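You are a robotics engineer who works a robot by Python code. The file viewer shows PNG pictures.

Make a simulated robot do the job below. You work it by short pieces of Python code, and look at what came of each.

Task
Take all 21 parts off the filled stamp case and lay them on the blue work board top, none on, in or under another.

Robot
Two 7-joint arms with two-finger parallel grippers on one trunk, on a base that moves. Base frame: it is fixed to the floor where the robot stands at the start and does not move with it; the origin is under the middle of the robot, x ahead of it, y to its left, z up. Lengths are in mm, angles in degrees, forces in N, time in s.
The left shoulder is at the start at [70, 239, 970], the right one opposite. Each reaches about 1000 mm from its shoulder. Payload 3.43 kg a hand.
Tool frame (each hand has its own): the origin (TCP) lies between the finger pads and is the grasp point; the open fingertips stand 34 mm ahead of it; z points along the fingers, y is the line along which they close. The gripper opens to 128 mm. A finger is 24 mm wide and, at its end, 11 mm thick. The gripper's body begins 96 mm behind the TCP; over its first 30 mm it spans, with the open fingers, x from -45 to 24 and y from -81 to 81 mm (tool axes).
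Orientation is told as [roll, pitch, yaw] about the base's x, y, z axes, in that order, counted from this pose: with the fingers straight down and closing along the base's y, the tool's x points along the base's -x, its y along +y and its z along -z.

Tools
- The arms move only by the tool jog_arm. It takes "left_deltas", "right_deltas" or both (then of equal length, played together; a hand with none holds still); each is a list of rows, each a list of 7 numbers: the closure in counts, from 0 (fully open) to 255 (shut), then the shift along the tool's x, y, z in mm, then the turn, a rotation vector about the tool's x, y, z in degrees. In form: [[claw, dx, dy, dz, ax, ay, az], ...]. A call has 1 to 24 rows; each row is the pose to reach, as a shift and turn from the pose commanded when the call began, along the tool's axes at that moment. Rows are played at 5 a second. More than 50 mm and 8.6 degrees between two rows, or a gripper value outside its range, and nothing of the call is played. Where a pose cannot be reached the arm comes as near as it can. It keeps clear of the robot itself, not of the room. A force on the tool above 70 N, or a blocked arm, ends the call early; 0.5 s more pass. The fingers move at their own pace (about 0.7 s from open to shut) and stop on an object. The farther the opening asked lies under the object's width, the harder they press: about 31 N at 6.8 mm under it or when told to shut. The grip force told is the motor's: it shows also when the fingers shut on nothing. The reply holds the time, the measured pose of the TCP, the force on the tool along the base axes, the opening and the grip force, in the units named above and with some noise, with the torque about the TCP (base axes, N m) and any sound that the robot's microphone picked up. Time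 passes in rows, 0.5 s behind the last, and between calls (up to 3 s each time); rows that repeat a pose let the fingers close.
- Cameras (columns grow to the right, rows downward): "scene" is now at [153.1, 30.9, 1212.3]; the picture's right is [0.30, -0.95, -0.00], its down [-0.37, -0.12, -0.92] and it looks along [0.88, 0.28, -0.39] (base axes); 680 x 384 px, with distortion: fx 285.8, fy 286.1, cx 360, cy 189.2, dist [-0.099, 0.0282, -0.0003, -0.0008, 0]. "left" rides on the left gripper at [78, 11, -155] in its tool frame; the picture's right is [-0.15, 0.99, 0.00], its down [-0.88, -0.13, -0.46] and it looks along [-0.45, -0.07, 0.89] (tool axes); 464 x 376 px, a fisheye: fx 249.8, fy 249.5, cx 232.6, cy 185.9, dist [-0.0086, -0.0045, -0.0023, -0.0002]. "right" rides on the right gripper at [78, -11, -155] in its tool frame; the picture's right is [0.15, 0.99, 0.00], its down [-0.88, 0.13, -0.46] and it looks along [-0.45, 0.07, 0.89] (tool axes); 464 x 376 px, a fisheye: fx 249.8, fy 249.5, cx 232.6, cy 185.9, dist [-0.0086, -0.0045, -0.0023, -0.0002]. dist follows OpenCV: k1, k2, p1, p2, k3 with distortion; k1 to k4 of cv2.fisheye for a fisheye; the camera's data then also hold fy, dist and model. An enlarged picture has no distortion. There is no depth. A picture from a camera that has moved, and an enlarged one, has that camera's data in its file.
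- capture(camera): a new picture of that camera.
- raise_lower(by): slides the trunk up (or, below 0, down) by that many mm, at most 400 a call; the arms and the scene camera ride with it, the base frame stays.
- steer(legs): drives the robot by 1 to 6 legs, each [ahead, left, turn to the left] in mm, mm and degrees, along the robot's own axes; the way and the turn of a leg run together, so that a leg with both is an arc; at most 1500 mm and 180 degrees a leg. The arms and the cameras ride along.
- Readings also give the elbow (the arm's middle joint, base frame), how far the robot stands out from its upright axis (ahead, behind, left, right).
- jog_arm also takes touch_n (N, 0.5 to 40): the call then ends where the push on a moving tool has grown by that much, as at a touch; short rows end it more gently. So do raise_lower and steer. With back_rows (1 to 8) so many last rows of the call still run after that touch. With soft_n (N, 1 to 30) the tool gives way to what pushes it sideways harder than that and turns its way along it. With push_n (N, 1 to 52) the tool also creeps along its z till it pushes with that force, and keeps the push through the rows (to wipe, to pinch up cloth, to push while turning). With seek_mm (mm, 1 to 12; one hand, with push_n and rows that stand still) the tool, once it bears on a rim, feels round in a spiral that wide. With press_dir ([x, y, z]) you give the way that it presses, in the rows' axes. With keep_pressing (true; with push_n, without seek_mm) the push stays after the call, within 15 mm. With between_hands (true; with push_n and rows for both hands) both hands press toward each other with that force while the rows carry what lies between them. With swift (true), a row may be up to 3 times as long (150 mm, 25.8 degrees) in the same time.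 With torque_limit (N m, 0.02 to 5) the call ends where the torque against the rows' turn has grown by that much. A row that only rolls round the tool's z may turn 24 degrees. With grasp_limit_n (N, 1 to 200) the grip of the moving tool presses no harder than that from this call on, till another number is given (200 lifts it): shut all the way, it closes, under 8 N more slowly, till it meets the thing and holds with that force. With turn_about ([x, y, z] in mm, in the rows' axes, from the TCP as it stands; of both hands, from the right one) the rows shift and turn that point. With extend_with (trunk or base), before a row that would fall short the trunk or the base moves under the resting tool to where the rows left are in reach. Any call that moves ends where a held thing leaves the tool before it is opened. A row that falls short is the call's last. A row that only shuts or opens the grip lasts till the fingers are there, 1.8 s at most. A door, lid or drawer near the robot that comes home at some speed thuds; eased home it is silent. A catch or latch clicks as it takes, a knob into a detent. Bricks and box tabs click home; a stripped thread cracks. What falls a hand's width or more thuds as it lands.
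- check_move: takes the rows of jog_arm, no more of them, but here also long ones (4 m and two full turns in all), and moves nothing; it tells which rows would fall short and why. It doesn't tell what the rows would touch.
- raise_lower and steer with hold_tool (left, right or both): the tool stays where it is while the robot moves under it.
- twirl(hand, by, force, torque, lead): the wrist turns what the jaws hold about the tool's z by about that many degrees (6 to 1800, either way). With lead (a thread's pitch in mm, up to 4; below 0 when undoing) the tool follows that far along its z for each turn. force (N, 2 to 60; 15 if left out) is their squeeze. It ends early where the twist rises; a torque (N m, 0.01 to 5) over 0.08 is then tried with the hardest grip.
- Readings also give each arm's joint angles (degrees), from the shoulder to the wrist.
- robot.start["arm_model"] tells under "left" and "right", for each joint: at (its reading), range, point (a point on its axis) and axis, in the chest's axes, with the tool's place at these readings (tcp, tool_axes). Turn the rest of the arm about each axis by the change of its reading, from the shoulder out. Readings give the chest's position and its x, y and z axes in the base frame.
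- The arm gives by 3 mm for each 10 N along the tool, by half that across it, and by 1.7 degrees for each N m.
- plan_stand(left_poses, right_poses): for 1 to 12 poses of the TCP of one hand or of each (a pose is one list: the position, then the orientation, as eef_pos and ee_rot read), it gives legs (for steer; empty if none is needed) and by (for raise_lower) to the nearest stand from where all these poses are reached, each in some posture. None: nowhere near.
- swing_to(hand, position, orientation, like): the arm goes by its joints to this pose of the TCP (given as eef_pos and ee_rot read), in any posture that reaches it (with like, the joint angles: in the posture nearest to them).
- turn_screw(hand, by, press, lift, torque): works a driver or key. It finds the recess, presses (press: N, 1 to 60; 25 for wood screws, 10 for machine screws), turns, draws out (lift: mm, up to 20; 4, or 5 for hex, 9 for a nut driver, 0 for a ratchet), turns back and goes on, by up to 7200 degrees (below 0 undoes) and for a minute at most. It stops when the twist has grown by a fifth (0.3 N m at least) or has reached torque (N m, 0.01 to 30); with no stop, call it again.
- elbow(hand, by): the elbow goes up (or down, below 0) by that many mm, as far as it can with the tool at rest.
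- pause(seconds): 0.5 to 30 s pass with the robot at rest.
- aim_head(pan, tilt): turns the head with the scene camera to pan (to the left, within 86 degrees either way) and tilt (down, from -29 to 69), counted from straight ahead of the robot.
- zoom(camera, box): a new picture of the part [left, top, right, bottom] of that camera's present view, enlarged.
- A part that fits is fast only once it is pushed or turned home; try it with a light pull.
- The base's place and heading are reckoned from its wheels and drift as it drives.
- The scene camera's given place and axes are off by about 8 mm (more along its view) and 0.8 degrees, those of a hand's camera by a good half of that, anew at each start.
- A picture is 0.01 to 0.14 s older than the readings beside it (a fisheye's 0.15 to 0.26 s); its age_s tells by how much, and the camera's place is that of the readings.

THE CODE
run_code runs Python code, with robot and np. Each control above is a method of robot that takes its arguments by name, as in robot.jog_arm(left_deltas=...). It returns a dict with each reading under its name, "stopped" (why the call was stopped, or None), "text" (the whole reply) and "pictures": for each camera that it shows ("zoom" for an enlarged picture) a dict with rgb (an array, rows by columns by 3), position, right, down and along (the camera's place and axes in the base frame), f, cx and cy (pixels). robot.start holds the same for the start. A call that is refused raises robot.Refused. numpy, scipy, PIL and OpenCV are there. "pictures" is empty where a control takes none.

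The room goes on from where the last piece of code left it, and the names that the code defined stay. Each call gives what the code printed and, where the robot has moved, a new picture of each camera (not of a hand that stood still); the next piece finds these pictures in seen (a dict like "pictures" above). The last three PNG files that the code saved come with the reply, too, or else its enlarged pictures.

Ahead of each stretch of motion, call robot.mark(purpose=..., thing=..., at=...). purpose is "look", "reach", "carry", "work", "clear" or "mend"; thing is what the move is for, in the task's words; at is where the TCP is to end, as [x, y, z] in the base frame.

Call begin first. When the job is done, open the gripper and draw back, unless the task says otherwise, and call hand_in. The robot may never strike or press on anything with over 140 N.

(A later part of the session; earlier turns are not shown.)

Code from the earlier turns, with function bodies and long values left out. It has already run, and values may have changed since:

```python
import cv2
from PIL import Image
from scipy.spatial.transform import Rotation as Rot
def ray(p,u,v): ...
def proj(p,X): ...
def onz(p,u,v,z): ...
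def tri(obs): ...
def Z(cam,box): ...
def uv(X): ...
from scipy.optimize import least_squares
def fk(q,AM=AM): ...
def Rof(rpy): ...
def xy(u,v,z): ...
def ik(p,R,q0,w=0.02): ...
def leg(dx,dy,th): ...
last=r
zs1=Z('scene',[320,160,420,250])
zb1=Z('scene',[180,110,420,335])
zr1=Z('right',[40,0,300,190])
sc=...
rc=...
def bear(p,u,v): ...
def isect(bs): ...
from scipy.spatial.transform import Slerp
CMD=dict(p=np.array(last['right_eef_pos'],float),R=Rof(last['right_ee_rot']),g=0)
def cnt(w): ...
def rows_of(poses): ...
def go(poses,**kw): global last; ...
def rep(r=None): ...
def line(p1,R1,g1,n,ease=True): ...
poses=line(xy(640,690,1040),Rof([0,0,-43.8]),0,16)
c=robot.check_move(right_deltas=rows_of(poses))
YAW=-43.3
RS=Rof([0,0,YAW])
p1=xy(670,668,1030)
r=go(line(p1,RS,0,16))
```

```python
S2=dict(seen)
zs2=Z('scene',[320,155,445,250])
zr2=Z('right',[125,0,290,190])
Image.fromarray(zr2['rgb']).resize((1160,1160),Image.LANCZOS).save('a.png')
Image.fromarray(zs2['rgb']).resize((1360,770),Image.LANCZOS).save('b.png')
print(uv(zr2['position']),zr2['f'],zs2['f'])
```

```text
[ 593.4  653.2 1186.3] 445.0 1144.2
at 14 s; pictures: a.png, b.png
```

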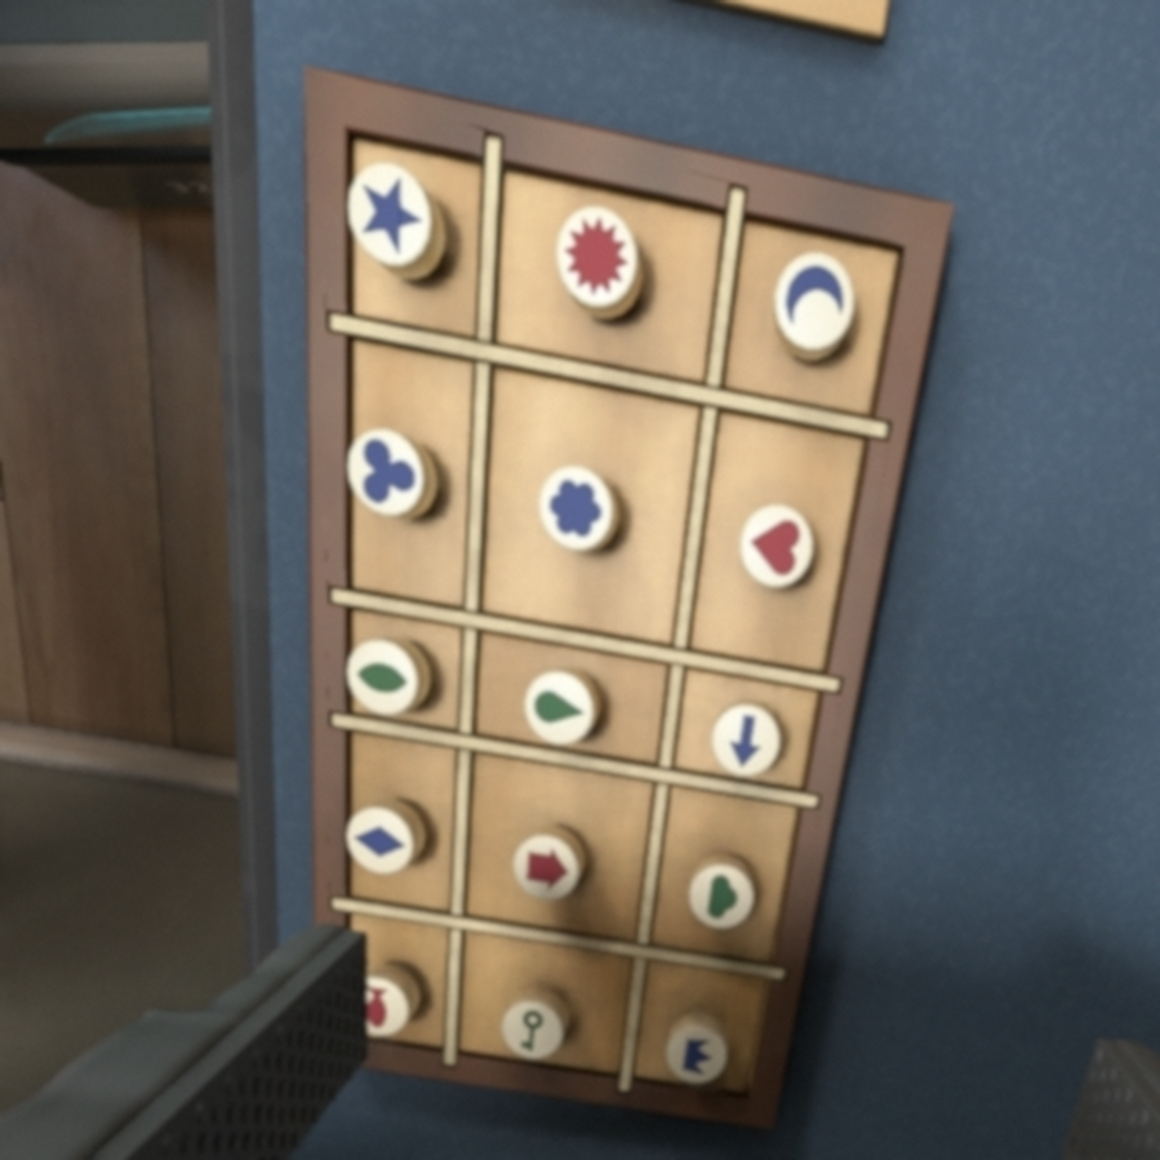

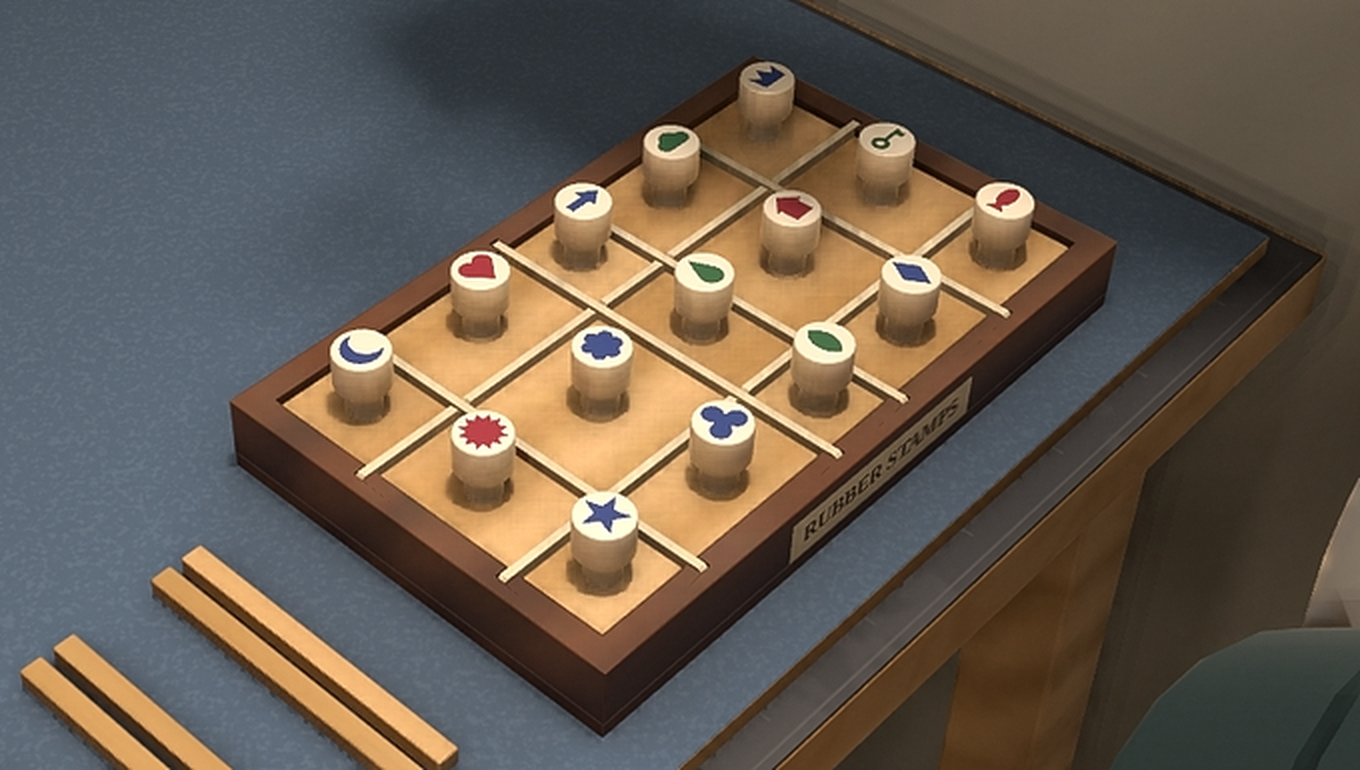

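```python
from scipy.ndimage import map_coordinates, gaussian_filter
names=[['moon','heart','arrow','cloud','crown'],['sun','flower','drop','house','key'],['star','club','leaf','diamond','fish']]
a2=dict(star=(390,215),sun=(597,257),moon=(815,302),club=(385,472),flower=(576,508),heart=(776,546),leaf=(382,677),drop=(559,708),arrow=(746,740),diamond=(379,840),house=(546,867),cloud=(721,895),fish=(377,1006),key=(533,1028),crown=(696,1054))
b2=dict(moon=(361,349),heart=(479,268),arrow=(583,199),cloud=(671,141),crown=(767,76),sun=(483,430),flower=(601,344),drop=(704,271),house=(791,207),key=(886,139),star=(604,513),club=(722,421),leaf=(824,340),diamond=(910,273),fish=(1004,199))
KN={}
for n in a2:
    X,e=tri([(zr2,a2[n][0]/2.5-.3,a2[n][1]/2.5-.3),(zs2,b2[n][0]/2-.25,b2[n][1]/2-.25)]);KN[n]=X;print(n,uv(X),e)
def samp(p,X,img):
    q=proj(p,X);return map_coordinates(img,[q[:,1],q[:,0]],order=1,mode='nearest')
def circ(p,X0,r0=10.5,search=4.,nang=60):
    rgb=p['rgb'].astype(float);img=gaussian_filter(rgb[...,2],0.6)
    c=np.array(X0,float);ang=np.linspace(0,2*np.pi,nang,endpoint=False);D=np.stack([np.cos(ang),np.sin(ang),0*ang],1)
    for it,s in enumerate((search,2.,1.5)):
        rs=np.arange(r0-s,r0+s,.05)
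        V=samp(p,(c+D[:,None,:]*rs[None,:,None]).reshape(-1,3),img).reshape(nang,-1)
        G=-gaussian_filter(V,[0,5],order=[0,1],mode='nearest')
        k=G.argmax(1);w=np.sqrt(np.clip(G.max(1),0,None)/np.median(G.max(1))).clip(0,1);pts=c+D*rs[k][:,None]
        f=least_squares(lambda x:w*(np.hypot(pts[:,0]-x[0],pts[:,1]-x[1])-x[2]),[c[0],c[1],r0],loss='cauchy',f_scale=.25)
        c[:2]=f.x[:2];r0=f.x[2]
    return c,r0,np.median(abs(f.fun))
def zoom_at(cam,X,half):
    p=robot.capture(camera=cam)['pictures'][cam] if False else CUR[cam]
    q=proj(p,X)[0];H,W=p['rgb'].shape[:2]
    b=[max(0,q[0]-half),max(0,q[1]-half),min(W,q[0]+half),min(H,q[1]+half)]
    return Z(cam,[int(round(a)) for a in b])
CUR=dict(S2)
OBS=[] # (cam, picture, name, pixel)
for n in a2:
    X=KN[n]
    zz=zoom_at('right',X,30)
    X0=onz(zr2,a2[n][0]/2.5,a2[n][1]/2.5,865)
    c,rr,e=circ(zz,X0,search=2.5)
    c2,rr2,e2=circ(zs2,onz(zs2,b2[n][0]/2,b2[n][1]/2,865),search=2.5)
    print(n,uv(c),round(rr,2),round(e,2),uv(c2),round(rr2,2),round(e2,2))
    if n!='fish':OBS.append(('right',zz,n,proj(zz,c)[0]))
    OBS.append(('scene',zs2,n,proj(zs2,c2)[0]))
    if n in rc:
        c3,rr3,e3=circ(zr1,onz(zr1,*rc[n],865),search=2.5);print('   ',uv(c3),round(rr3,2),round(e3,2))
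        OBS.append(('right',zr1,n,proj(zr1,c3)[0]))
zfa=Z('right',[110,120,190,200]);zfb=Z('right',[280,145,360,225])
Image.fromarray(np.hstack([zfa['rgb'],zfb['rgb']])).resize((1856,928),Image.LANCZOS).save('a.png')
```

```text
star [538.3 560.2 865.5] [1.8, 1.8]
sun [537.2 607.6 866.3] [1.6, 1.6]
moon [535.9 658.9 866.2] [1.1, 1.1]
club [589.3 561.  866.2] [2.1, 2.1]
flower [588.2 608.6 867.2] [1.8, 1.8]
heart [586.9 659.6 867.9] [1.2, 1.2]
leaf [637.1 561.9 867.3] [2.5, 2.5]
drop [635.9 609.2 867.5] [2.2, 2.2]
arrow [634.3 660.2 869. ] [1.8, 1.8]
diamond [680.5 562.6 867.6] [2.7, 2.7]
house [679.2 610.1 868.4] [2.5, 2.5]
cloud [677.4 660.7 869.6] [2.1, 2.1]
fish [731.2 563.6 868.2] [3.2, 3.2]
key [729.3 610.9 868.8] [3.1, 3.1]
crown [727.4 661.4 870.8] [2.6, 2.6]
star [536.9 561.3 865. ] 9.18 0.05 [539.4 558.7 865. ] 9.43 0.1
    [540.7 560.7 865. ] 9.39 0.14
sun [535.9 608.5 865. ] 9.13 0.05 [538.3 606.8 865. ] 9.44 0.1
    [539.8 608.  865. ] 9.52 0.14
moon [534.9 659.6 865. ] 9.16 0.05 [537.2 658.8 865. ] 9.5 0.07
    [538.4 659.  865. ] 9.47 0.18
club [588.  562.2 865. ] 9.15 0.05 [592.1 560.2 865. ] 9.46 0.1
    [592.  561.7 865. ] 9.47 0.14
flower [587.1 609.5 865. ] 9.03 0.05 [590.9 608.3 865. ] 9.5 0.1
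    [591.2 609.  865. ] 9.4 0.2
heart [586.1 660.8 865. ] 9.14 0.05 [589.7 660.4 865. ] 9.51 0.09
    [590.1 660.4 865. ] 9.43 0.14
leaf [635.7 563.2 865. ] 9.19 0.05 [641.1 561.6 865. ] 9.49 0.09
drop [634.8 610.5 865. ] 9.17 0.04 [639.9 609.7 865. ] 9.48 0.1
    [638.7 609.9 865. ] 9.46 0.14
arrow [633.7 661.6 865. ] 9.15 0.05 [638.7 661.9 865. ] 9.53 0.09
    [637.7 661.3 865. ] 9.4 0.16
diamond [679.3 564.1 865. ] 9.21 0.05 [686.2 562.9 865. ] 9.5 0.09
house [678.4 611.3 865. ] 9.16 0.04 [685.  611.1 865. ] 9.53 0.12
cloud [677.4 662.4 865. ] 9.22 0.05 [683.8 663.3 865. ] 9.6 0.09
    [681.5 662.1 865. ] 9.47 0.24
fish [730.  565.2 865. ] 9.18 0.07 [738.5 564.4 865. ] 9.6 0.05
key [729.1 612.2 865. ] 9.22 0.05 [737.3 612.5 865. ] 9.6 0.1
crown [728.  663.4 865. ] 9.3 0.04 [736.  664.8 865. ] 9.77 0.14
    [732.3 663.3 865. ] 9.47 0.18
at 14 s; pictures: a.png
```

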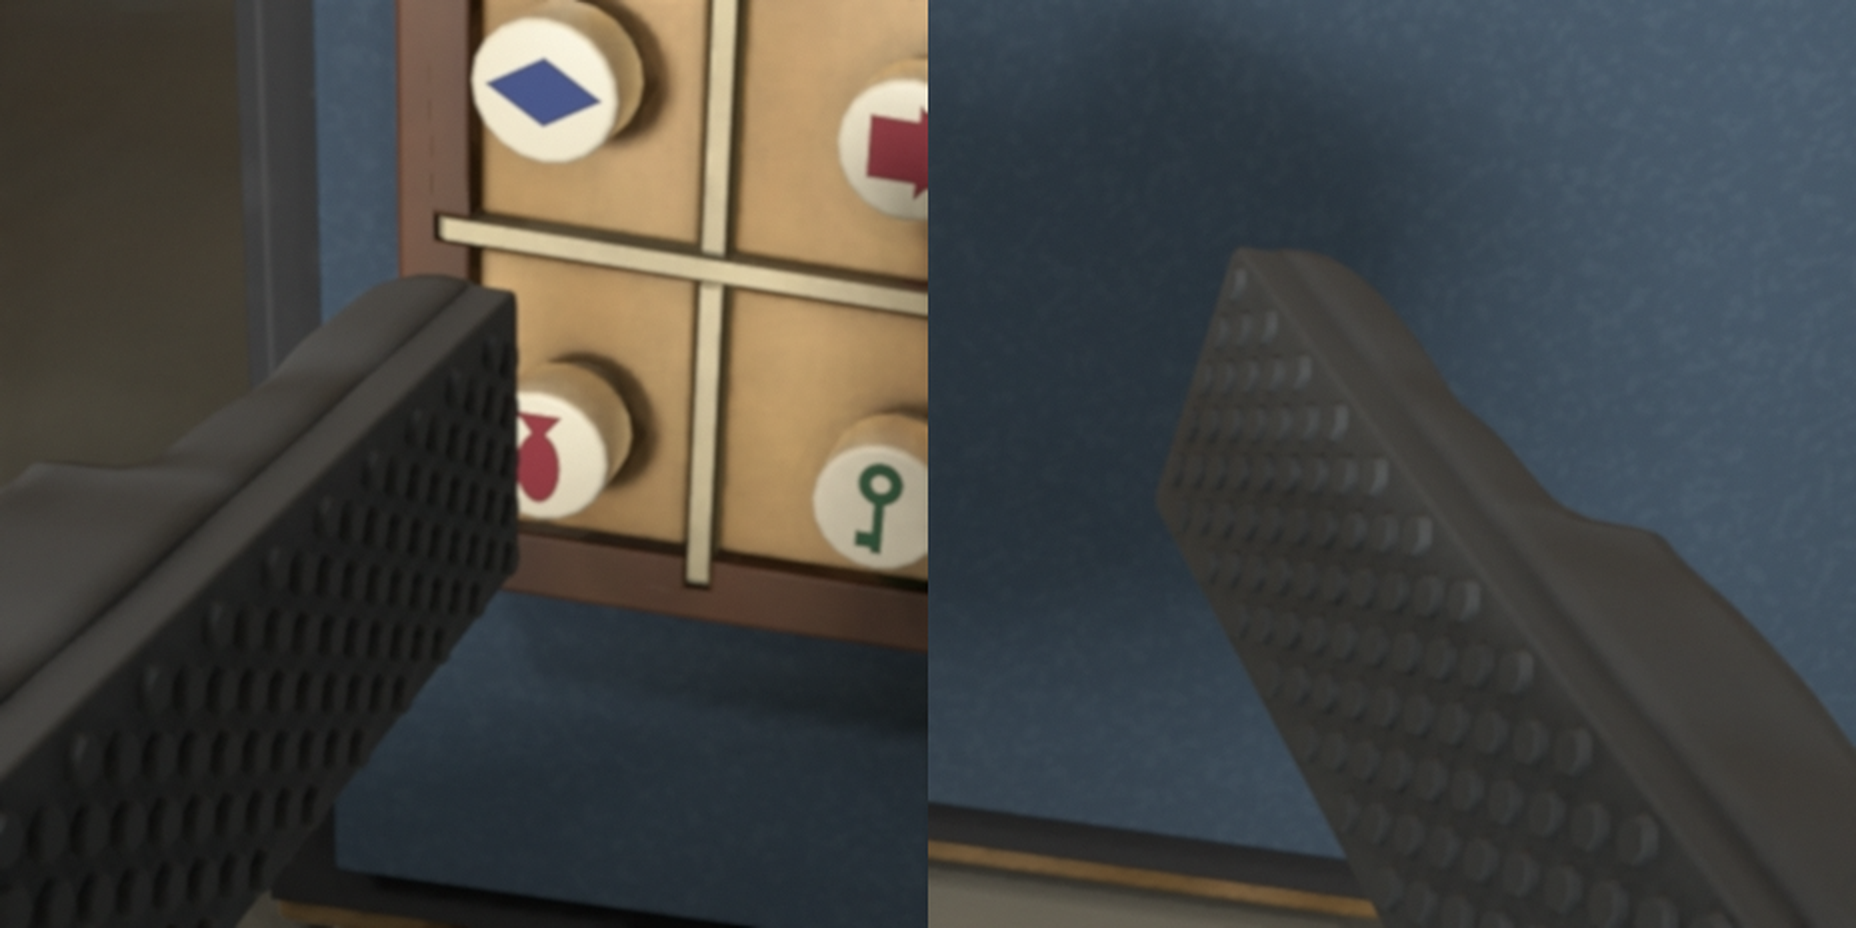

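```python
T2=(np.array(last['right_eef_pos'],float),Rof(last['right_ee_rot']))
def tw(T,x): return T[0]+T[1]@np.array(x,float)
FO=[(zfa,(12,-63.9,34),(515/2-.25,293/2-.25)),(zfa,(-12,-63.9,34),(517/2-.25,575/2-.25)),(zfb,(12,63.9,34),(308/2-.25,249/2-.25)),(zfb,(-12,63.9,34),(229/2-.25,497/2-.25))]
for p,x,q in FO: print(x,proj(p,tw(T2,x))[0],q,p['f'])
zt=Z('scene',[340,88,430,146])
im=cv2.resize(zt['rgb'],None,fx=2,fy=2,interpolation=cv2.INTER_CUBIC)
for sx in (12,-12):
    for sy in (-74.9,-63.9,63.9,74.9):
        q=proj(zt,tw(T2,(sx,sy,34)))[0]*2+.5;print(sx,sy,q);cv2.circle(im,(int(q[0]),int(q[1])),2,(255,0,0),-1)
Image.fromarray(im).save('a.png')
```

```text
(12, -63.9, 34) [280.5 155.2] (257.25, 146.25) 1224.4
(-12, -63.9, 34) [280.4 292.5] (258.25, 287.25) 1224.4
(12, 63.9, 34) [148.3 124.1] (153.75, 124.25) 1238.1
(-12, 63.9, 34) [108.5 251.7] (114.25, 248.25) 1238.1
12 -74.9 [892.4 736.7]
12 -63.9 [842.2 714.3]
12 63.9 [318.3 480.2]
12 74.9 [277.8 462.1]
-12 -74.9 [973.4 685.9]
-12 -63.9 [923.6 664.4]
-12 63.9 [401.9 439.2]
-12 74.9 [361.4 421.7]
at 14 s; pictures: a.png
```

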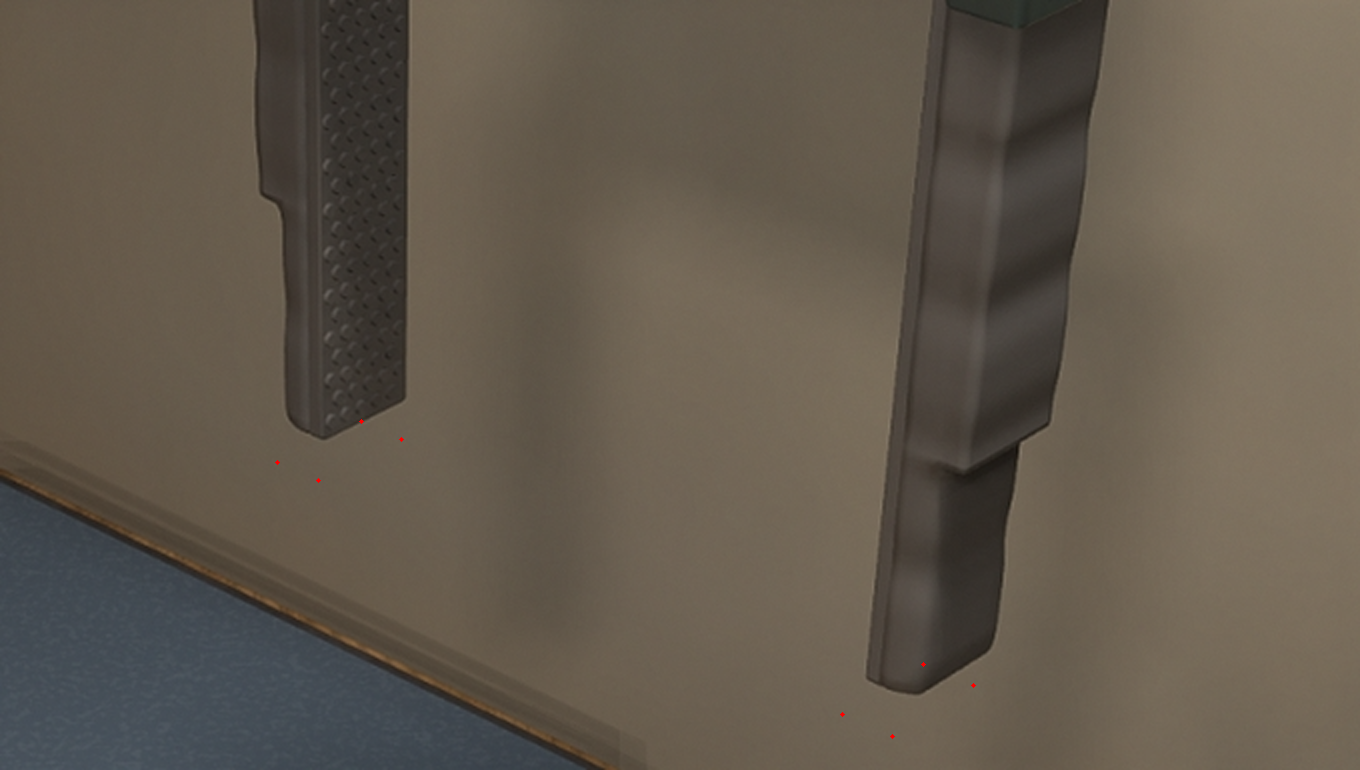

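```python
def corr(p,c):
    B=np.stack([p['right'],p['down'],p['along']],1)
    B2=B@Rot.from_rotvec(np.radians(c[3:])).as_matrix()
    q=dict(p);q.update(position=np.array(p['position'])+B@c[:3],right=B2[:,0],down=B2[:,1],along=B2[:,2]);return q
def pj(p,X):
    c=np.array(X)-p['position'];z=c@p['along'];return np.array([p['f']*(c@p['right'])/z+p['cx'],p['f']*(c@p['down'])/z+p['cy']]),z
FIX=[('right',p,tw(T2,x),np.array(q)) for p,x,q in FO]+[('scene',zt,tw(T2,x),np.array(q)/2-.25) for x,q in [((12,63.9,34),(324,440)),((-12,63.9,34),(406,401)),((12,-63.9,34),(867,679))]]
NL=sum(names,[])
def bundle():
    def res(x):
        C=dict(right=x[:6],scene=x[6:12]);z=x[12];K={n:np.r_[x[13+2*i:15+2*i],z] for i,n in enumerate(NL)}
        o=[x[:3]/3,x[3:6]/.35,x[6:9]/6,x[9:12]/.6]
        for cam,p,n,q in OBS:
            a,d=pj(corr(p,C[cam]),K[n]);o.append((a-q)*d/p['f']/(0.3+d/1000))
        for cam,p,X,q in FIX:
            a,d=pj(corr(p,C[cam]),X);o.append((a-q)*d/p['f']/(0.25 if cam=='right' else 0.5))
        return np.concatenate(o)
    x0=np.r_[np.zeros(12),865,np.concatenate([KN[n][:2] for n in NL])]
    s=least_squares(res,x0);cov=np.linalg.inv(s.jac.T@s.jac)
    return s,np.sqrt(np.diag(cov))
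s,sd=bundle();x=s.x
np.set_printoptions(precision=2)
print(x[:13],sd[:15],np.sqrt(np.mean(s.fun[12:]**2)),s.fun[-14:])
CAL=dict(right=x[:6],scene=x[6:12])
for i,n in enumerate(NL): KN[n]=np.r_[x[13+2*i:15+2*i],x[12]];print(n,uv(KN[n]))
np.set_printoptions(precision=1)
```

```text
[  1.5    0.44   6.83   0.09  -0.06  -0.05  -2.44  -2.27  13.5   -0.51   0.01   0.37 858.89] [0.57 0.29 0.37 0.08 0.15 0.06 3.07 2.84 2.85 0.24 0.25 0.12 1.05 0.44 0.38] 0.521627776314253 [ 0.58 -0.2   0.61  0.76 -0.02 -2.93 -1.27  2.35  0.12  0.59  1.2  -0.76 -1.4  -0.53]
moon [537.42 661.32 858.89]
heart [588.83 662.53 858.89]
arrow [636.53 663.37 858.89]
cloud [680.33 664.17 858.89]
crown [731.15 665.19 858.89]
sun [538.55 610.1  858.89]
flower [589.88 611.12 858.89]
drop [637.63 612.   858.89]
house [681.32 612.87 858.89]
key [732.1  613.79 858.89]
star [539.54 562.76 858.89]
club [590.8  563.7  858.89]
leaf [638.57 564.71 858.89]
diamond [682.36 565.58 858.89]
fish [733.99 566.41 858.89]
at 14 s; pictures: none, as the robot has not moved
```

```python
A=corr(zr2,CAL['right']);B=corr(zs2,CAL['scene'])
def t2(a,b): 
    X,e=tri([(A,a[0]/2.5-.3,a[1]/2.5-.3),(B,b[0]/2-.25,b[1]/2-.25)]);return uv(X),e
for n,a,b in [('s1n',(331,321),(705,568)),('s2n',(331,595),(840,455)),('s2f',(839,685),(495,243)),('s3n',(333,719),(907,400)),('s4n',(334,904),(1009,315)),('L1l',(494,135),(502,579)),('L2l',(738,186),(359,475)),('L2r',(625,1088),(857,123)),('nl',(306,67),(605,673)),('fl',(952,205),(231,403)),('blocknl',(354,140),(602,632)),('blockfl',(900,252),(286,403))]:
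    print(n,t2(a,b))
def zat(p,u,v,XY):
    o,d=ray(p,u,v);t=((XY[:2]-o[:2])@d[:2])/(d[:2]@d[:2]);return (o+d*t)[2]
print('bottom',zat(B,604/2,736/2,xy(*t2((306,67),(605,673))[0])),zat(B,236/2,462/2,xy(*t2((952,205),(231,403))[0])))
for n,a in [('s1f',(888,430)),('s3f',(817,801)),('s4f',(783,973)),('L1r',(450,1063)),('fr',(775,1128))]: print(n,uv(onz(A,a[0]/2.5-.3,a[1]/2.5-.3,836)))
B1=corr(zb1,CAL['scene'])
for n,q in dict(nl=(355,349),fr=(396,25),fl=(160,132),r1a=(291,256),r1b=(302,248),r4a=(376,195),r4b=(386,189),f1=(272,111),f2=(328,85),f3=(257,99)).items(): print(n,uv(onz(B1,*q,806)))
zk=Z('scene',[355,200,395,245])
```

```text
s1n (array([559.9, 542.4, 836.7]), [0.3, 0.3])
s2n (array([622.7, 543.5, 836.8]), [0.3, 0.3])
s2f (array([619.5, 687.1, 837.2]), [0.1, 0.1])
s3n (array([655.8, 544.2, 836.6]), [0.8, 0.8])
s4n (array([711.1, 545.3, 836. ]), [0.7, 0.7])
L1l (array([516.1, 580.2, 836.9]), [0.0, 0.0])
L2l (array([514.8, 638.9, 837.5]), [0.2, 0.2])
L2r (array([756.9, 643.5, 836.9]), [0.8, 0.8])
nl (array([511.9, 536.2, 836.8]), [0.0, 0.0])
fl (array([508.5, 690.7, 836.3]), [0.3, 0.3])
blocknl (array([522.8, 547.3, 835.7]), [0.1, 0.1])
blockfl (array([520.3, 679.8, 836. ]), [0.7, 0.7])
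bottom 809.1536921339023 810.3974662080576
s1f [556.6 686.3 836. ]
s3f [652.3 688.  836. ]
s4f [707.  688.6 836. ]
L1r [758.2 585.  836. ]
fr [762.2 696.9 836. ]
nl [300.8 510.2 806. ]
fr [ 828.9 1061.   806. ]
fl [ 287.2 1051.6  806. ]
r1a [314.6 668.7 806. ]
r1b [331.6 669.4 806. ]
r4a [460.7 673.7 806. ]
r4b [478.9 672.5 806. ]
f1 [454.1 968.2 806. ]
f2 [573.7 965.8 806. ]
f3 [ 452.7 1021.6  806. ]
at 14 s; pictures: 049_zoom.png
```

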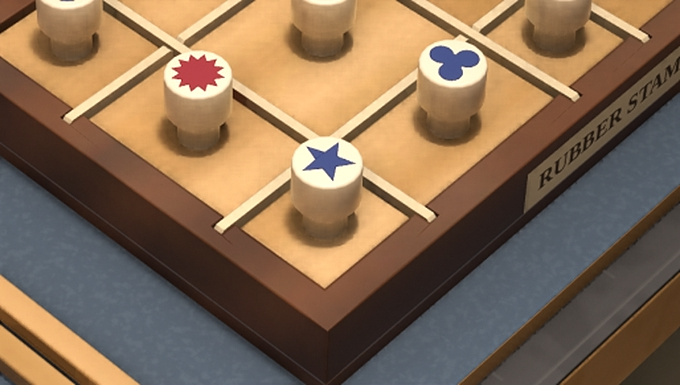

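```python
def sync(k=1.0):
    CMD['p']=CMD['p']+k*(np.array(last['right_eef_pos'])-CMD['p'])
    d=Rot.from_matrix(Rof(last['right_ee_rot'])@CMD['R'].T).as_rotvec()
    CMD['R']=Rot.from_rotvec(k*d).as_matrix()@CMD['R']
sync()
YAW=-43.9;RS=Rof([0,0,YAW])
GO=cnt(36)
def bez(P,n,ease=True):
    P=np.array(P,float);t=np.linspace(0,1,400)[:,None]
    from math import comb
    m=len(P)-1;C=sum(comb(m,k)*t**k*(1-t)**(m-k)*P[k] for k in range(m+1))
    L=np.r_[0,np.cumsum(np.linalg.norm(np.diff(C,axis=0),axis=1))];L/=L[-1]
    s=np.arange(1,n+1)/n
    if ease: s=0.3*s+0.7*(3*s*s-2*s**3)
    return [np.array([np.interp(a,L,C[:,k]) for k in range(3)]) for a in s]
k=KN['crown'];tgt=np.r_[k[:2],903]
pts=bez([CMD['p'],np.r_[k[:2],980],tgt],7)
poses=[(p,RS,GO*min(1,(i+1)/4)) for i,p in enumerate(pts)]
robot.mark(purpose='reach',thing='stamp with the crown',at=[float(k[0]),float(k[1]),875.])
r=go(poses);rep();print(r['right_joint angles'],r['stands out'])
zz=Z('right',[180,100,290,210]);T3=(np.array(r['right_eef_pos'],float),Rof(r['right_ee_rot']))
```

```text
t 16.1 stop None uvz [731.6 663.7 904.1] err [-0.8 -1.4  1.1] rot [-0.2, 0.2, -44.0] F [0.6, 0.5, -0.2] w 35.9 gf 0.1 elb [ 790.  333. 1090.]
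[129.6, 97.5, -120.8, 100.0, -93.1, 99.2, -76.1] [748.0, 299.0, 475.0, 751.0]
at 16 s; pictures: scene, right, 051_zoom.png
```

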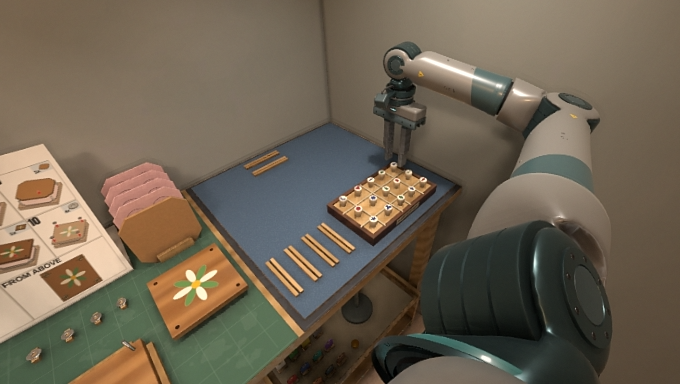

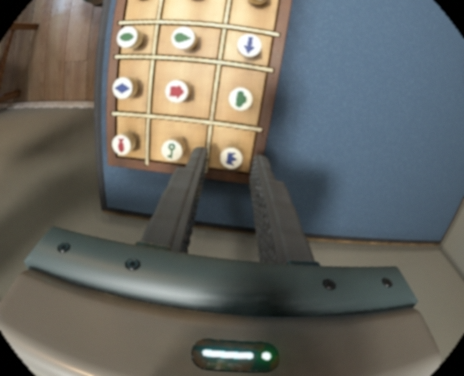

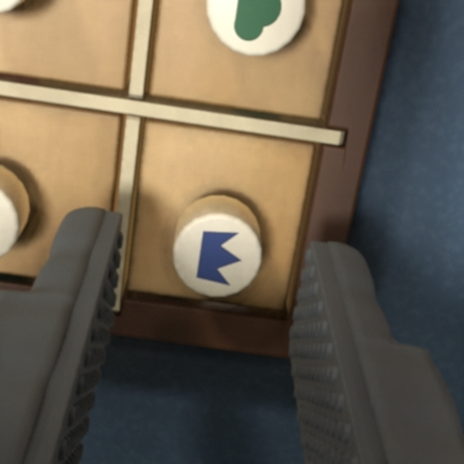

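```python
CUR=dict(seen)
for n in ['crown','cloud','arrow','house','drop','diamond','leaf','fish','key']:
    p=zoom_at('right',KN[n],32);pc=corr(p,CAL['right'])
    c,rr,e=circ(pc,KN[n],r0=9.3,search=2.);print(n,uv(c)-uv(KN[n]),round(rr,2),round(e,2),uv(p['position']))
    OBS.append(('right',p,n,proj(pc,c)[0]))
for x,q in [((12,-17.95,34),(122,214)),((12,17.95,34),(311,242))]:
    print(proj(corr(zz,CAL['right']),tw(T3,x))[0],q)
s,sd=bundle();x=s.x
np.set_printoptions(precision=2)
print(x[:13],sd[:15],np.sqrt(np.mean(s.fun[12:]**2)))
CAL=dict(right=x[:6],scene=x[6:12])
for i,n in enumerate(NL): KN[n]=np.r_[x[13+2*i:15+2*i],x[12]];print(n,uv(KN[n]))
np.set_printoptions(precision=1)
print('knob in tool',T3[1].T@(KN['crown']-T3[0]))
Image.fromarray(zz['rgb']).save('a.png')
```

```text
crown [-0.3 -1.4  0. ] 9.12 0.04 [ 655.7  651.5 1059.3]
cloud [ 0.5 -1.4  0. ] 9.07 0.04 [ 655.7  651.5 1059.3]
arrow [ 1.3 -1.4  0. ] 9.06 0.06 [ 655.7  651.5 1059.3]
house [ 0.6 -0.6  0. ] 9.04 0.05 [ 655.7  651.5 1059.3]
drop [ 1.1 -0.7  0. ] 9.04 0.05 [ 655.7  651.5 1059.3]
diamond [0.5 0.1 0. ] 9.09 0.05 [ 655.7  651.5 1059.3]
leaf [ 1.1 -0.   0. ] 9.1 0.05 [ 655.7  651.5 1059.3]
fish [-1.2  0.3  0. ] 9.11 0.05 [ 655.7  651.5 1059.3]
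key [-0.3 -0.6  0. ] 9.04 0.05 [ 655.7  651.5 1059.3]
[131.4 207.3] (122, 214)
[315.5 233.8] (311, 242)
[  2.46   0.05   6.67  -0.04  -0.31   0.06  -4.45  -3.48  10.72  -0.66   0.17   0.4  857.73] [0.33 0.23 0.36 0.05 0.08 0.04 2.74 2.81 2.24 0.23 0.22 0.12 0.73 0.42 0.37] 0.608689148084672
moon [537.59 661.54 857.73]
heart [589.17 662.54 857.73]
arrow [637.34 662.91 857.73]
cloud [680.99 663.54 857.73]
crown [731.76 664.34 857.73]
sun [538.52 610.18 857.73]
flower [590.02 611.   857.73]
drop [638.16 611.64 857.73]
house [681.84 612.35 857.73]
key [732.46 613.08 857.73]
star [539.3  562.72 857.73]
club [590.74 563.45 857.73]
leaf [639.04 564.43 857.73]
diamond [682.71 565.13 857.73]
fish [733.28 565.95 857.73]
knob in tool [-0.4  0.8 46.4]
at 16 s; pictures: a.png
```

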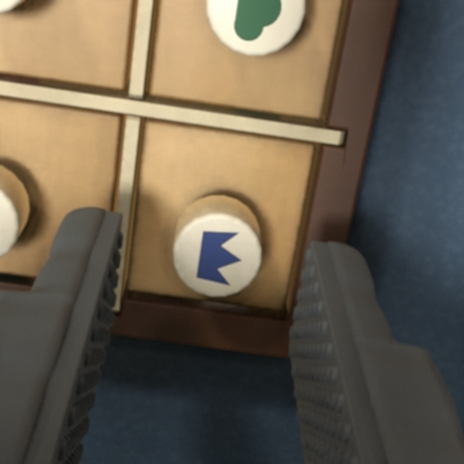

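```python
np.set_printoptions(precision=3)
for T,p in [(T2,zfa),(T2,S2['right']),(T3,zz),(T3,CUR['right'])]:
    print(T[1].T@(p['position']-T[0]),T[1].T@p['right'],T[1].T@p['along'],p['age_s'],p['f'],p['position'])
for i in range(4):
    c=robot.capture(camera='right');print({k:v for k,v in c.items() if k!='pictures'} if i==0 else '',c['pictures']['right']['position'],c['pictures']['right']['along'])
np.set_printoptions(precision=1)
```

```text
[  78.357  -10.722 -155.563] [ 0.146  0.989 -0.003] [-0.452  0.069  0.89 ] 0.184 1224.4 [ 881.5   42.3 1186.3]
[  78.357  -10.722 -155.563] [ 0.146  0.989 -0.003] [-0.452  0.069  0.89 ] 0.184 249.8 [ 881.5   42.3 1186.3]
[  76.616  -11.448 -154.894] [0.148 0.989 0.   ] [-0.45   0.067  0.89 ] 0.202 991.9 [ 924.3   -3.  1059.3]
[  76.616  -11.448 -154.894] [0.148 0.989 0.   ] [-0.45   0.067  0.89 ] 0.202 249.8 [ 924.3   -3.  1059.3]
{'stopped': None, 'text': 'taken', 'taken': ''} [ 924.3   -3.  1059.3] [ 0.366 -0.265 -0.892]
 [ 924.3   -3.  1059.3] [ 0.366 -0.265 -0.892]
 [ 924.3   -3.  1059.3] [ 0.366 -0.265 -0.892]
 [ 924.3   -3.  1059.3] [ 0.366 -0.265 -0.892]
at 16 s; pictures: none, as the robot has not moved
```

```python
np.set_printoptions(precision=2)
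r=robot.pause(seconds=0.5);last=r;rep();print(r['chest position'])
p=robot.capture(camera='right')['pictures']['right']
T=(np.array(r['right_eef_pos'],float),Rof(r['right_ee_rot']))
print(T[1].T@(p['position']-T[0]),p['position'],T3[0],T[0],CMD['p'])
np.set_printoptions(precision=1)
```

```text
t 16.6 stop None uvz [731.57 663.55 904.1 ] err [-0.87 -1.46  1.1 ] rot [-0.1, 0.2, -44.0] F [0.1, -0.8, 0.0] w 35.9 gf 0.0 elb [ 790.  330. 1090.]
[204.2, 0.0, 1120.6]
[  76.55  -11.25 -154.91] [ 924.2   -3.2 1059.3] [986.6 -48.  904.1] [986.5 -48.1 904.1] [987.37 -46.64 903.  ]
at 17 s; pictures: scene
```

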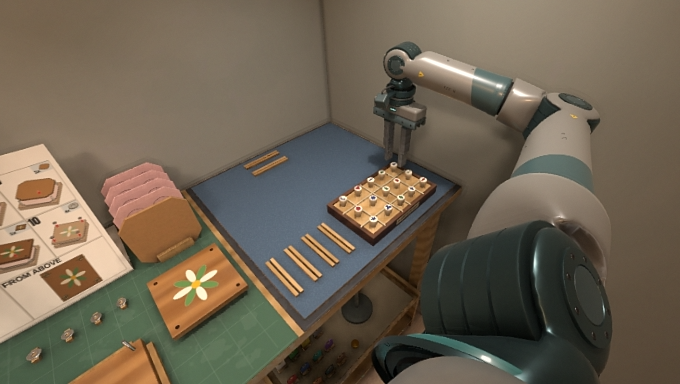

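```python
sync()
G=xy(731.2,665.1,875)
robot.mark(purpose='reach',thing='stamp with the crown',at=list(map(float,G)))
p0=CMD['p'].copy()
poses=[(np.r_[G[:2],z],RS,GO) for z in (893,881,875)]+[(G,RS,255)]*2
r=go(poses);rep();print(r['right_torque'])
zz=Z('right',[180,110,290,220])
```

```text
t 18.2 stop None uvz [732.1 666.9 873.8] err [ 2.   0.6 -1.2] rot [-0.3, -0.1, -44.0] F [-0.1, -0.3, 0.0] w 17.4 gf 31.1 elb [ 787.  332. 1089.]
[-0.04, 0.0, -0.01]
at 18 s; pictures: scene, right, 070_zoom.png
```

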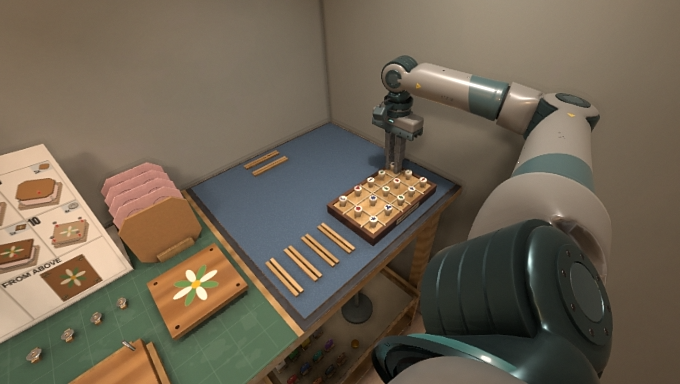

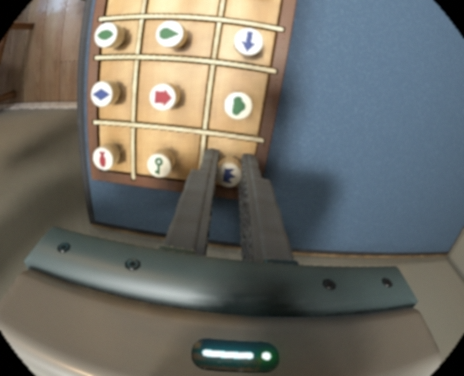

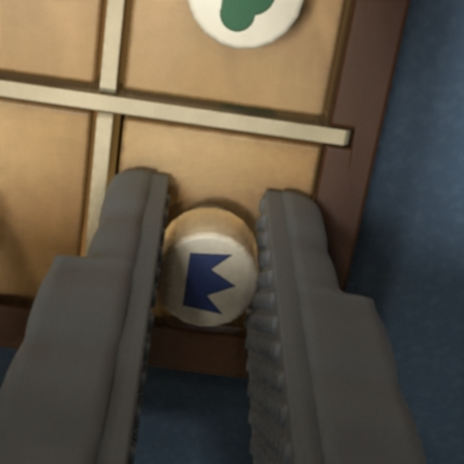

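```python
np.set_printoptions(precision=2)
Mp=T2[1].T@(zfa['position']-T2[0]);MB=T2[1].T@np.stack([zfa['right'],zfa['down'],zfa['along']],1)
def Tc(p):
    R=np.stack([p['right'],p['down'],p['along']],1)@np.linalg.inv(MB);return p['position']-R@Mp,R
CUR=dict(seen)
print('cam-derived tcp',uv(Tc(CUR['right'])[0]),'reading',uv(last['right_eef_pos']))
for n in ['crown','cloud','arrow','house','drop','diamond','leaf','fish','key']:
    p=zoom_at('right',KN[n],32);pc=corr(p,CAL['right'])
    c,rr,e=circ(pc,KN[n],r0=9.1,search=2.);print(n,uv(c)-uv(KN[n]),round(rr,2),round(e,2))
zs3=Z('scene',[320,155,445,250]);pc=corr(zs3,CAL['scene']);pc2=corr(zs2,CAL['scene'])
print(zs3['position']-zs2['position'],(zs3['along']-zs2['along'])*57)
for n in ['moon','star','fish','key','arrow']:
    c,rr,e=circ(pc,KN[n],r0=9.1,search=2.);c2,rr,e=circ(pc2,KN[n],r0=9.1,search=2.);print(n,uv(c)-uv(KN[n]),uv(c2)-uv(KN[n]))
Image.fromarray(zs3['rgb']).save('a.png')
np.set_printoptions(precision=1)
```

```text
cam-derived tcp [730.32 666.01 872.86] reading [732.14 666.94 873.8 ]
crown [-1.16  1.64  0.  ] 9.28 0.11
cloud [-1.57  0.78  0.  ] 9.19 0.05
arrow [-1.63  0.69  0.  ] 9.18 0.05
house [-1.51  0.66  0.  ] 9.2 0.05
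drop [-1.65  0.68  0.  ] 9.21 0.05
diamond [-1.56  0.48  0.  ] 9.27 0.05
leaf [-1.72  0.5   0.  ] 9.29 0.04
fish [-1.25  0.5   0.  ] 9.32 0.05
key [-1.3   0.69  0.  ] 9.22 0.06
[ 0.  -0.3 -0.5] [0.   0.01 0.  ]
moon [-0.58  0.4   0.  ] [-0.56  0.49  0.  ]
star [-0.33  0.03  0.  ] [-0.27  0.12  0.  ]
fish [ 1.41 -0.25  0.  ] [ 1.53 -0.12  0.  ]
key [1.04 0.19 0.  ] [1.16 0.26 0.  ]
arrow [-0.31  0.56  0.  ] [-0.3   0.58  0.  ]
at 18 s; pictures: a.png
```

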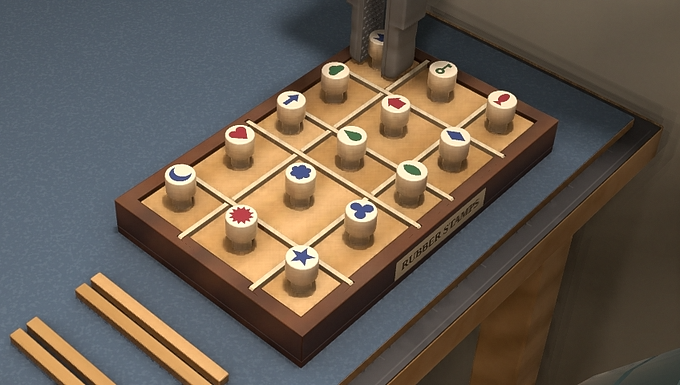

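```python
sync()
RS=Rof([0,0,YAW])
def carry_path(p0,p1,tail=(5,1.2,0),apex=62,rise=(7,20,34)):
    up=np.array([0,0,1.])
    pts=[p0+up*h for h in rise]
    a=pts[-1];b=p1+up*15;zt=p0[2]+apex+8
    P=[a,np.r_[a[:2],zt],np.r_[b[:2],zt],b]
    Ltot=np.linalg.norm(b-a)+35;n=max(4,int(np.ceil(Ltot/34)))
    pts+=bez(P,n)
    return pts+[p1+up*h for h in tail]
PL=dict(crown=(752,866),cloud=(688,865),heart=(615,864),arrow=(652,924),moon=(598,924),
        key=(754,800),house=(690,799),drop=(633,798),flower=(572,797),sun=(507,796),
        fish=(755,737),diamond=(691,736),leaf=(634,735),club=(573,734),star=(508,733))
p1=xy(*PL['crown'],869)
robot.mark(purpose='carry',thing='stamp with the crown',at=list(map(float,p1)))
pts=carry_path(CMD['p'],p1,tail=(8,5));print(np.linalg.norm(np.diff([CMD['p']]+pts,axis=0),axis=1))
r=go([(p,RS,255) for p in pts]);rep()
if not r['stopped']:
    r=go([(np.r_[p1[:2],z],RS,255) for z in (872,870,868,866,864,862)],touch_n=2);rep();print(r['text'][:300])
```

```text
[ 7.  13.  14.  17.7 32.4 40.9 43.7 40.9 32.2 18.2  7.   3. ]
t 21.0 stop None uvz [749.2 864.7 874.7] err [-2.9  1.1  0.7] rot [0.3, -0.2, -44.0] F [-0.2, -0.7, 0.2] w 17.4 gf 31.3 elb [ 695.  528. 1161.]
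t 22.8 stop stopped in row 6 (right hand): the force on the tool changed by as much as was asked; the commanded pose now lies on the row's line, as far along as the tool got uvz [749.3 864.9 866.5] err [0. 0. 0.] rot [0.3, -0.2, -44.0] F [0.2, 0.8, 0.4] w 17.4 gf 31.7 elb [ 695.  527. 1157.]
t: 22.8
left_eef_pos: [372.4, 711.4, 1217.7]
left_ee_rot: [0.0, 0.2, 56.5]
left_contact_force: [-0.3, -1.0, -0.4]
left_torque: [0.0, 0.05, -0.03]
left_grip_width: 128.0
left_finger_force: 0.0
left_joint angles: [117.8, 26.6, -87.3, 58.2, 104.2, -115.5, 35.5]
left_elbow: [100.9, 568.5, 1304.2]
right_
at 23 s; pictures: scene, right
```

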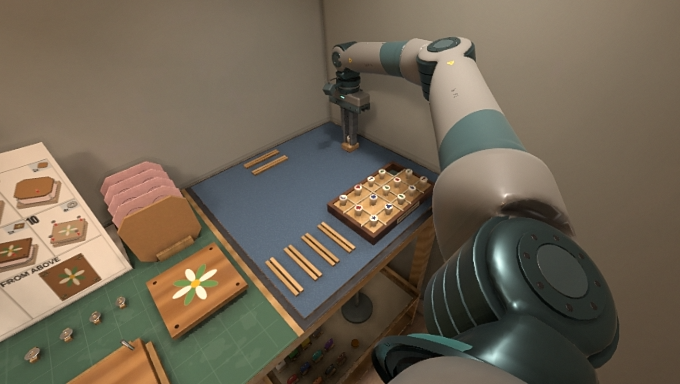

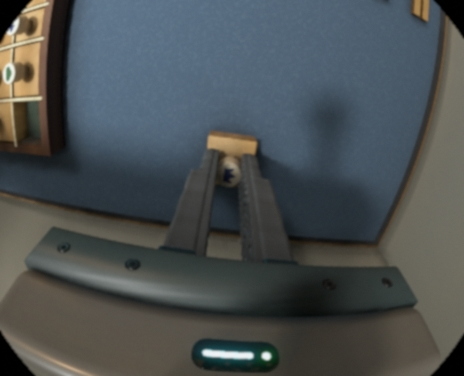

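```python
CMD.update(p=np.r_[p1[:2],865.8],R=RS.copy())
CUR=dict(seen)
z1=Z('scene',[325,128,375,158]);z2=Z('scene',[350,155,440,210]);z3=Z('right',[180,110,290,220])
```

```text
at 23 s; pictures: 085_zoom.png, 086_zoom.png, 087_zoom.png
```

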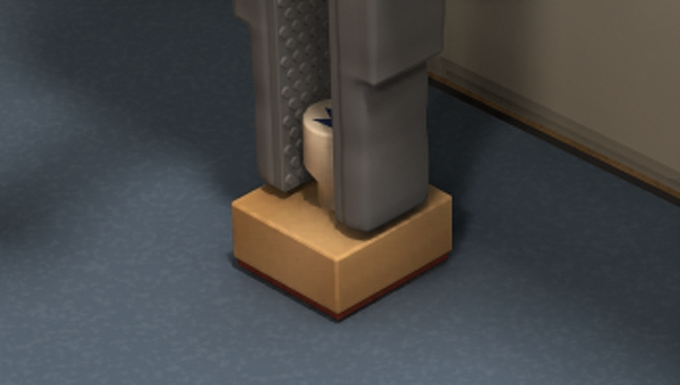

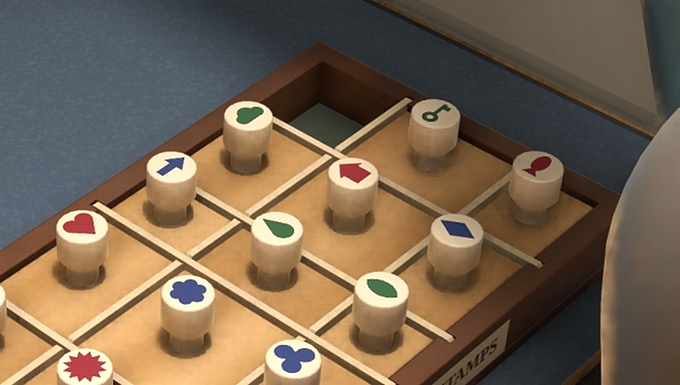

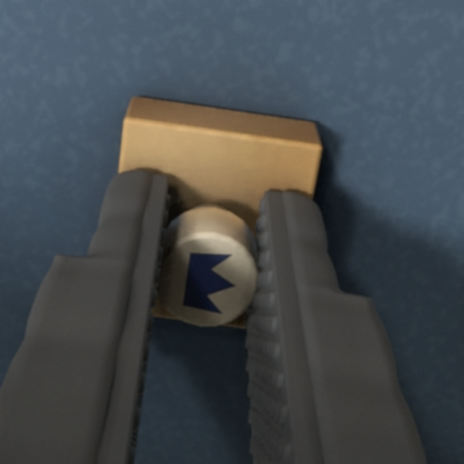

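```python
ZG=874.5
def L3(p): return [round(float(a),1) for a in p]
def release(name,g=GO):
    robot.mark(purpose='clear',thing=name,at=L3(CMD['p']))
    return go([(CMD['p'].copy(),CMD['R'].copy(),g)])
def reach_path(p0,p1,rise=(10,27),apex=925,tail=(10,3,0),pre=24):
    up=np.array([0,0,1.])
    pts=[p0+up*h for h in rise]
    a=pts[-1];b=p1+up*pre
    Ltot=np.linalg.norm(b-a)+30;n=max(4,int(np.ceil(Ltot/35)))
    pts+=bez([a,np.r_[a[:2],apex+8],np.r_[b[:2],apex+8],b],n)
    return pts+[p1+up*h for h in tail]
def reach(n):
    G=np.r_[KN[n][:2],ZG]
    robot.mark(purpose='reach',thing='stamp with the '+n,at=L3(G))
    r=go([(p,RS,GO) for p in reach_path(CMD['p'],G)]);rep()
    return G
def locate(ns):
    global CUR
    CUR={'right':robot.capture(camera='right')['pictures']['right']}
    T=Tc(CUR['right']);out={}
    for n in ns:
        p=zoom_at('right',KN[n],32);pc=corr(p,CAL['right'])
        c,rr,e=circ(pc,KN[n],r0=9.15,search=3.);out[n]=(c,rr,e)
    return T,out
r=release('stamp with the crown');rep()
G=reach('cloud')
T,o=locate(['cloud','house','arrow'])
print('knob minus tcp (camera)',uv(o['cloud'][0]-T[0]),'KN minus reading',uv(KN['cloud']-np.array(last['right_eef_pos'])),{n:(uv(o[n][0]-KN[n]),round(o[n][1],2)) for n in o})
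```

```text
t 23.3 stop None uvz [749.1 865.8 867.2] err [-2.2  1.9  1.4] rot [0.2, -0.1, -44.0] F [0.4, 0.3, 0.5] w 36.4 gf 0.0 elb [ 694.  530. 1154.]
t 26.1 stop None uvz [677.3 663.6 875.2] err [-2.5  2.6  0.7] rot [0.2, -0.2, -44.0] F [0.5, -0.2, -0.3] w 36.4 gf 0.0 elb [ 788.  338. 1093.]
knob minus tcp (camera) [  1.8   0.1 -17.1] KN minus reading [  3.7  -0.1 -17.5] {'cloud': (array([-0.1, -0.5,  0. ]), np.float64(9.25)), 'house': (array([-0.1, -0.4,  0. ]), np.float64(9.11)), 'arrow': (array([-0.1, -0.5,  0. ]), np.float64(9.14))}
at 26 s; pictures: scene, right, 091_zoom.png, 092_zoom.png, 093_zoom.png
```

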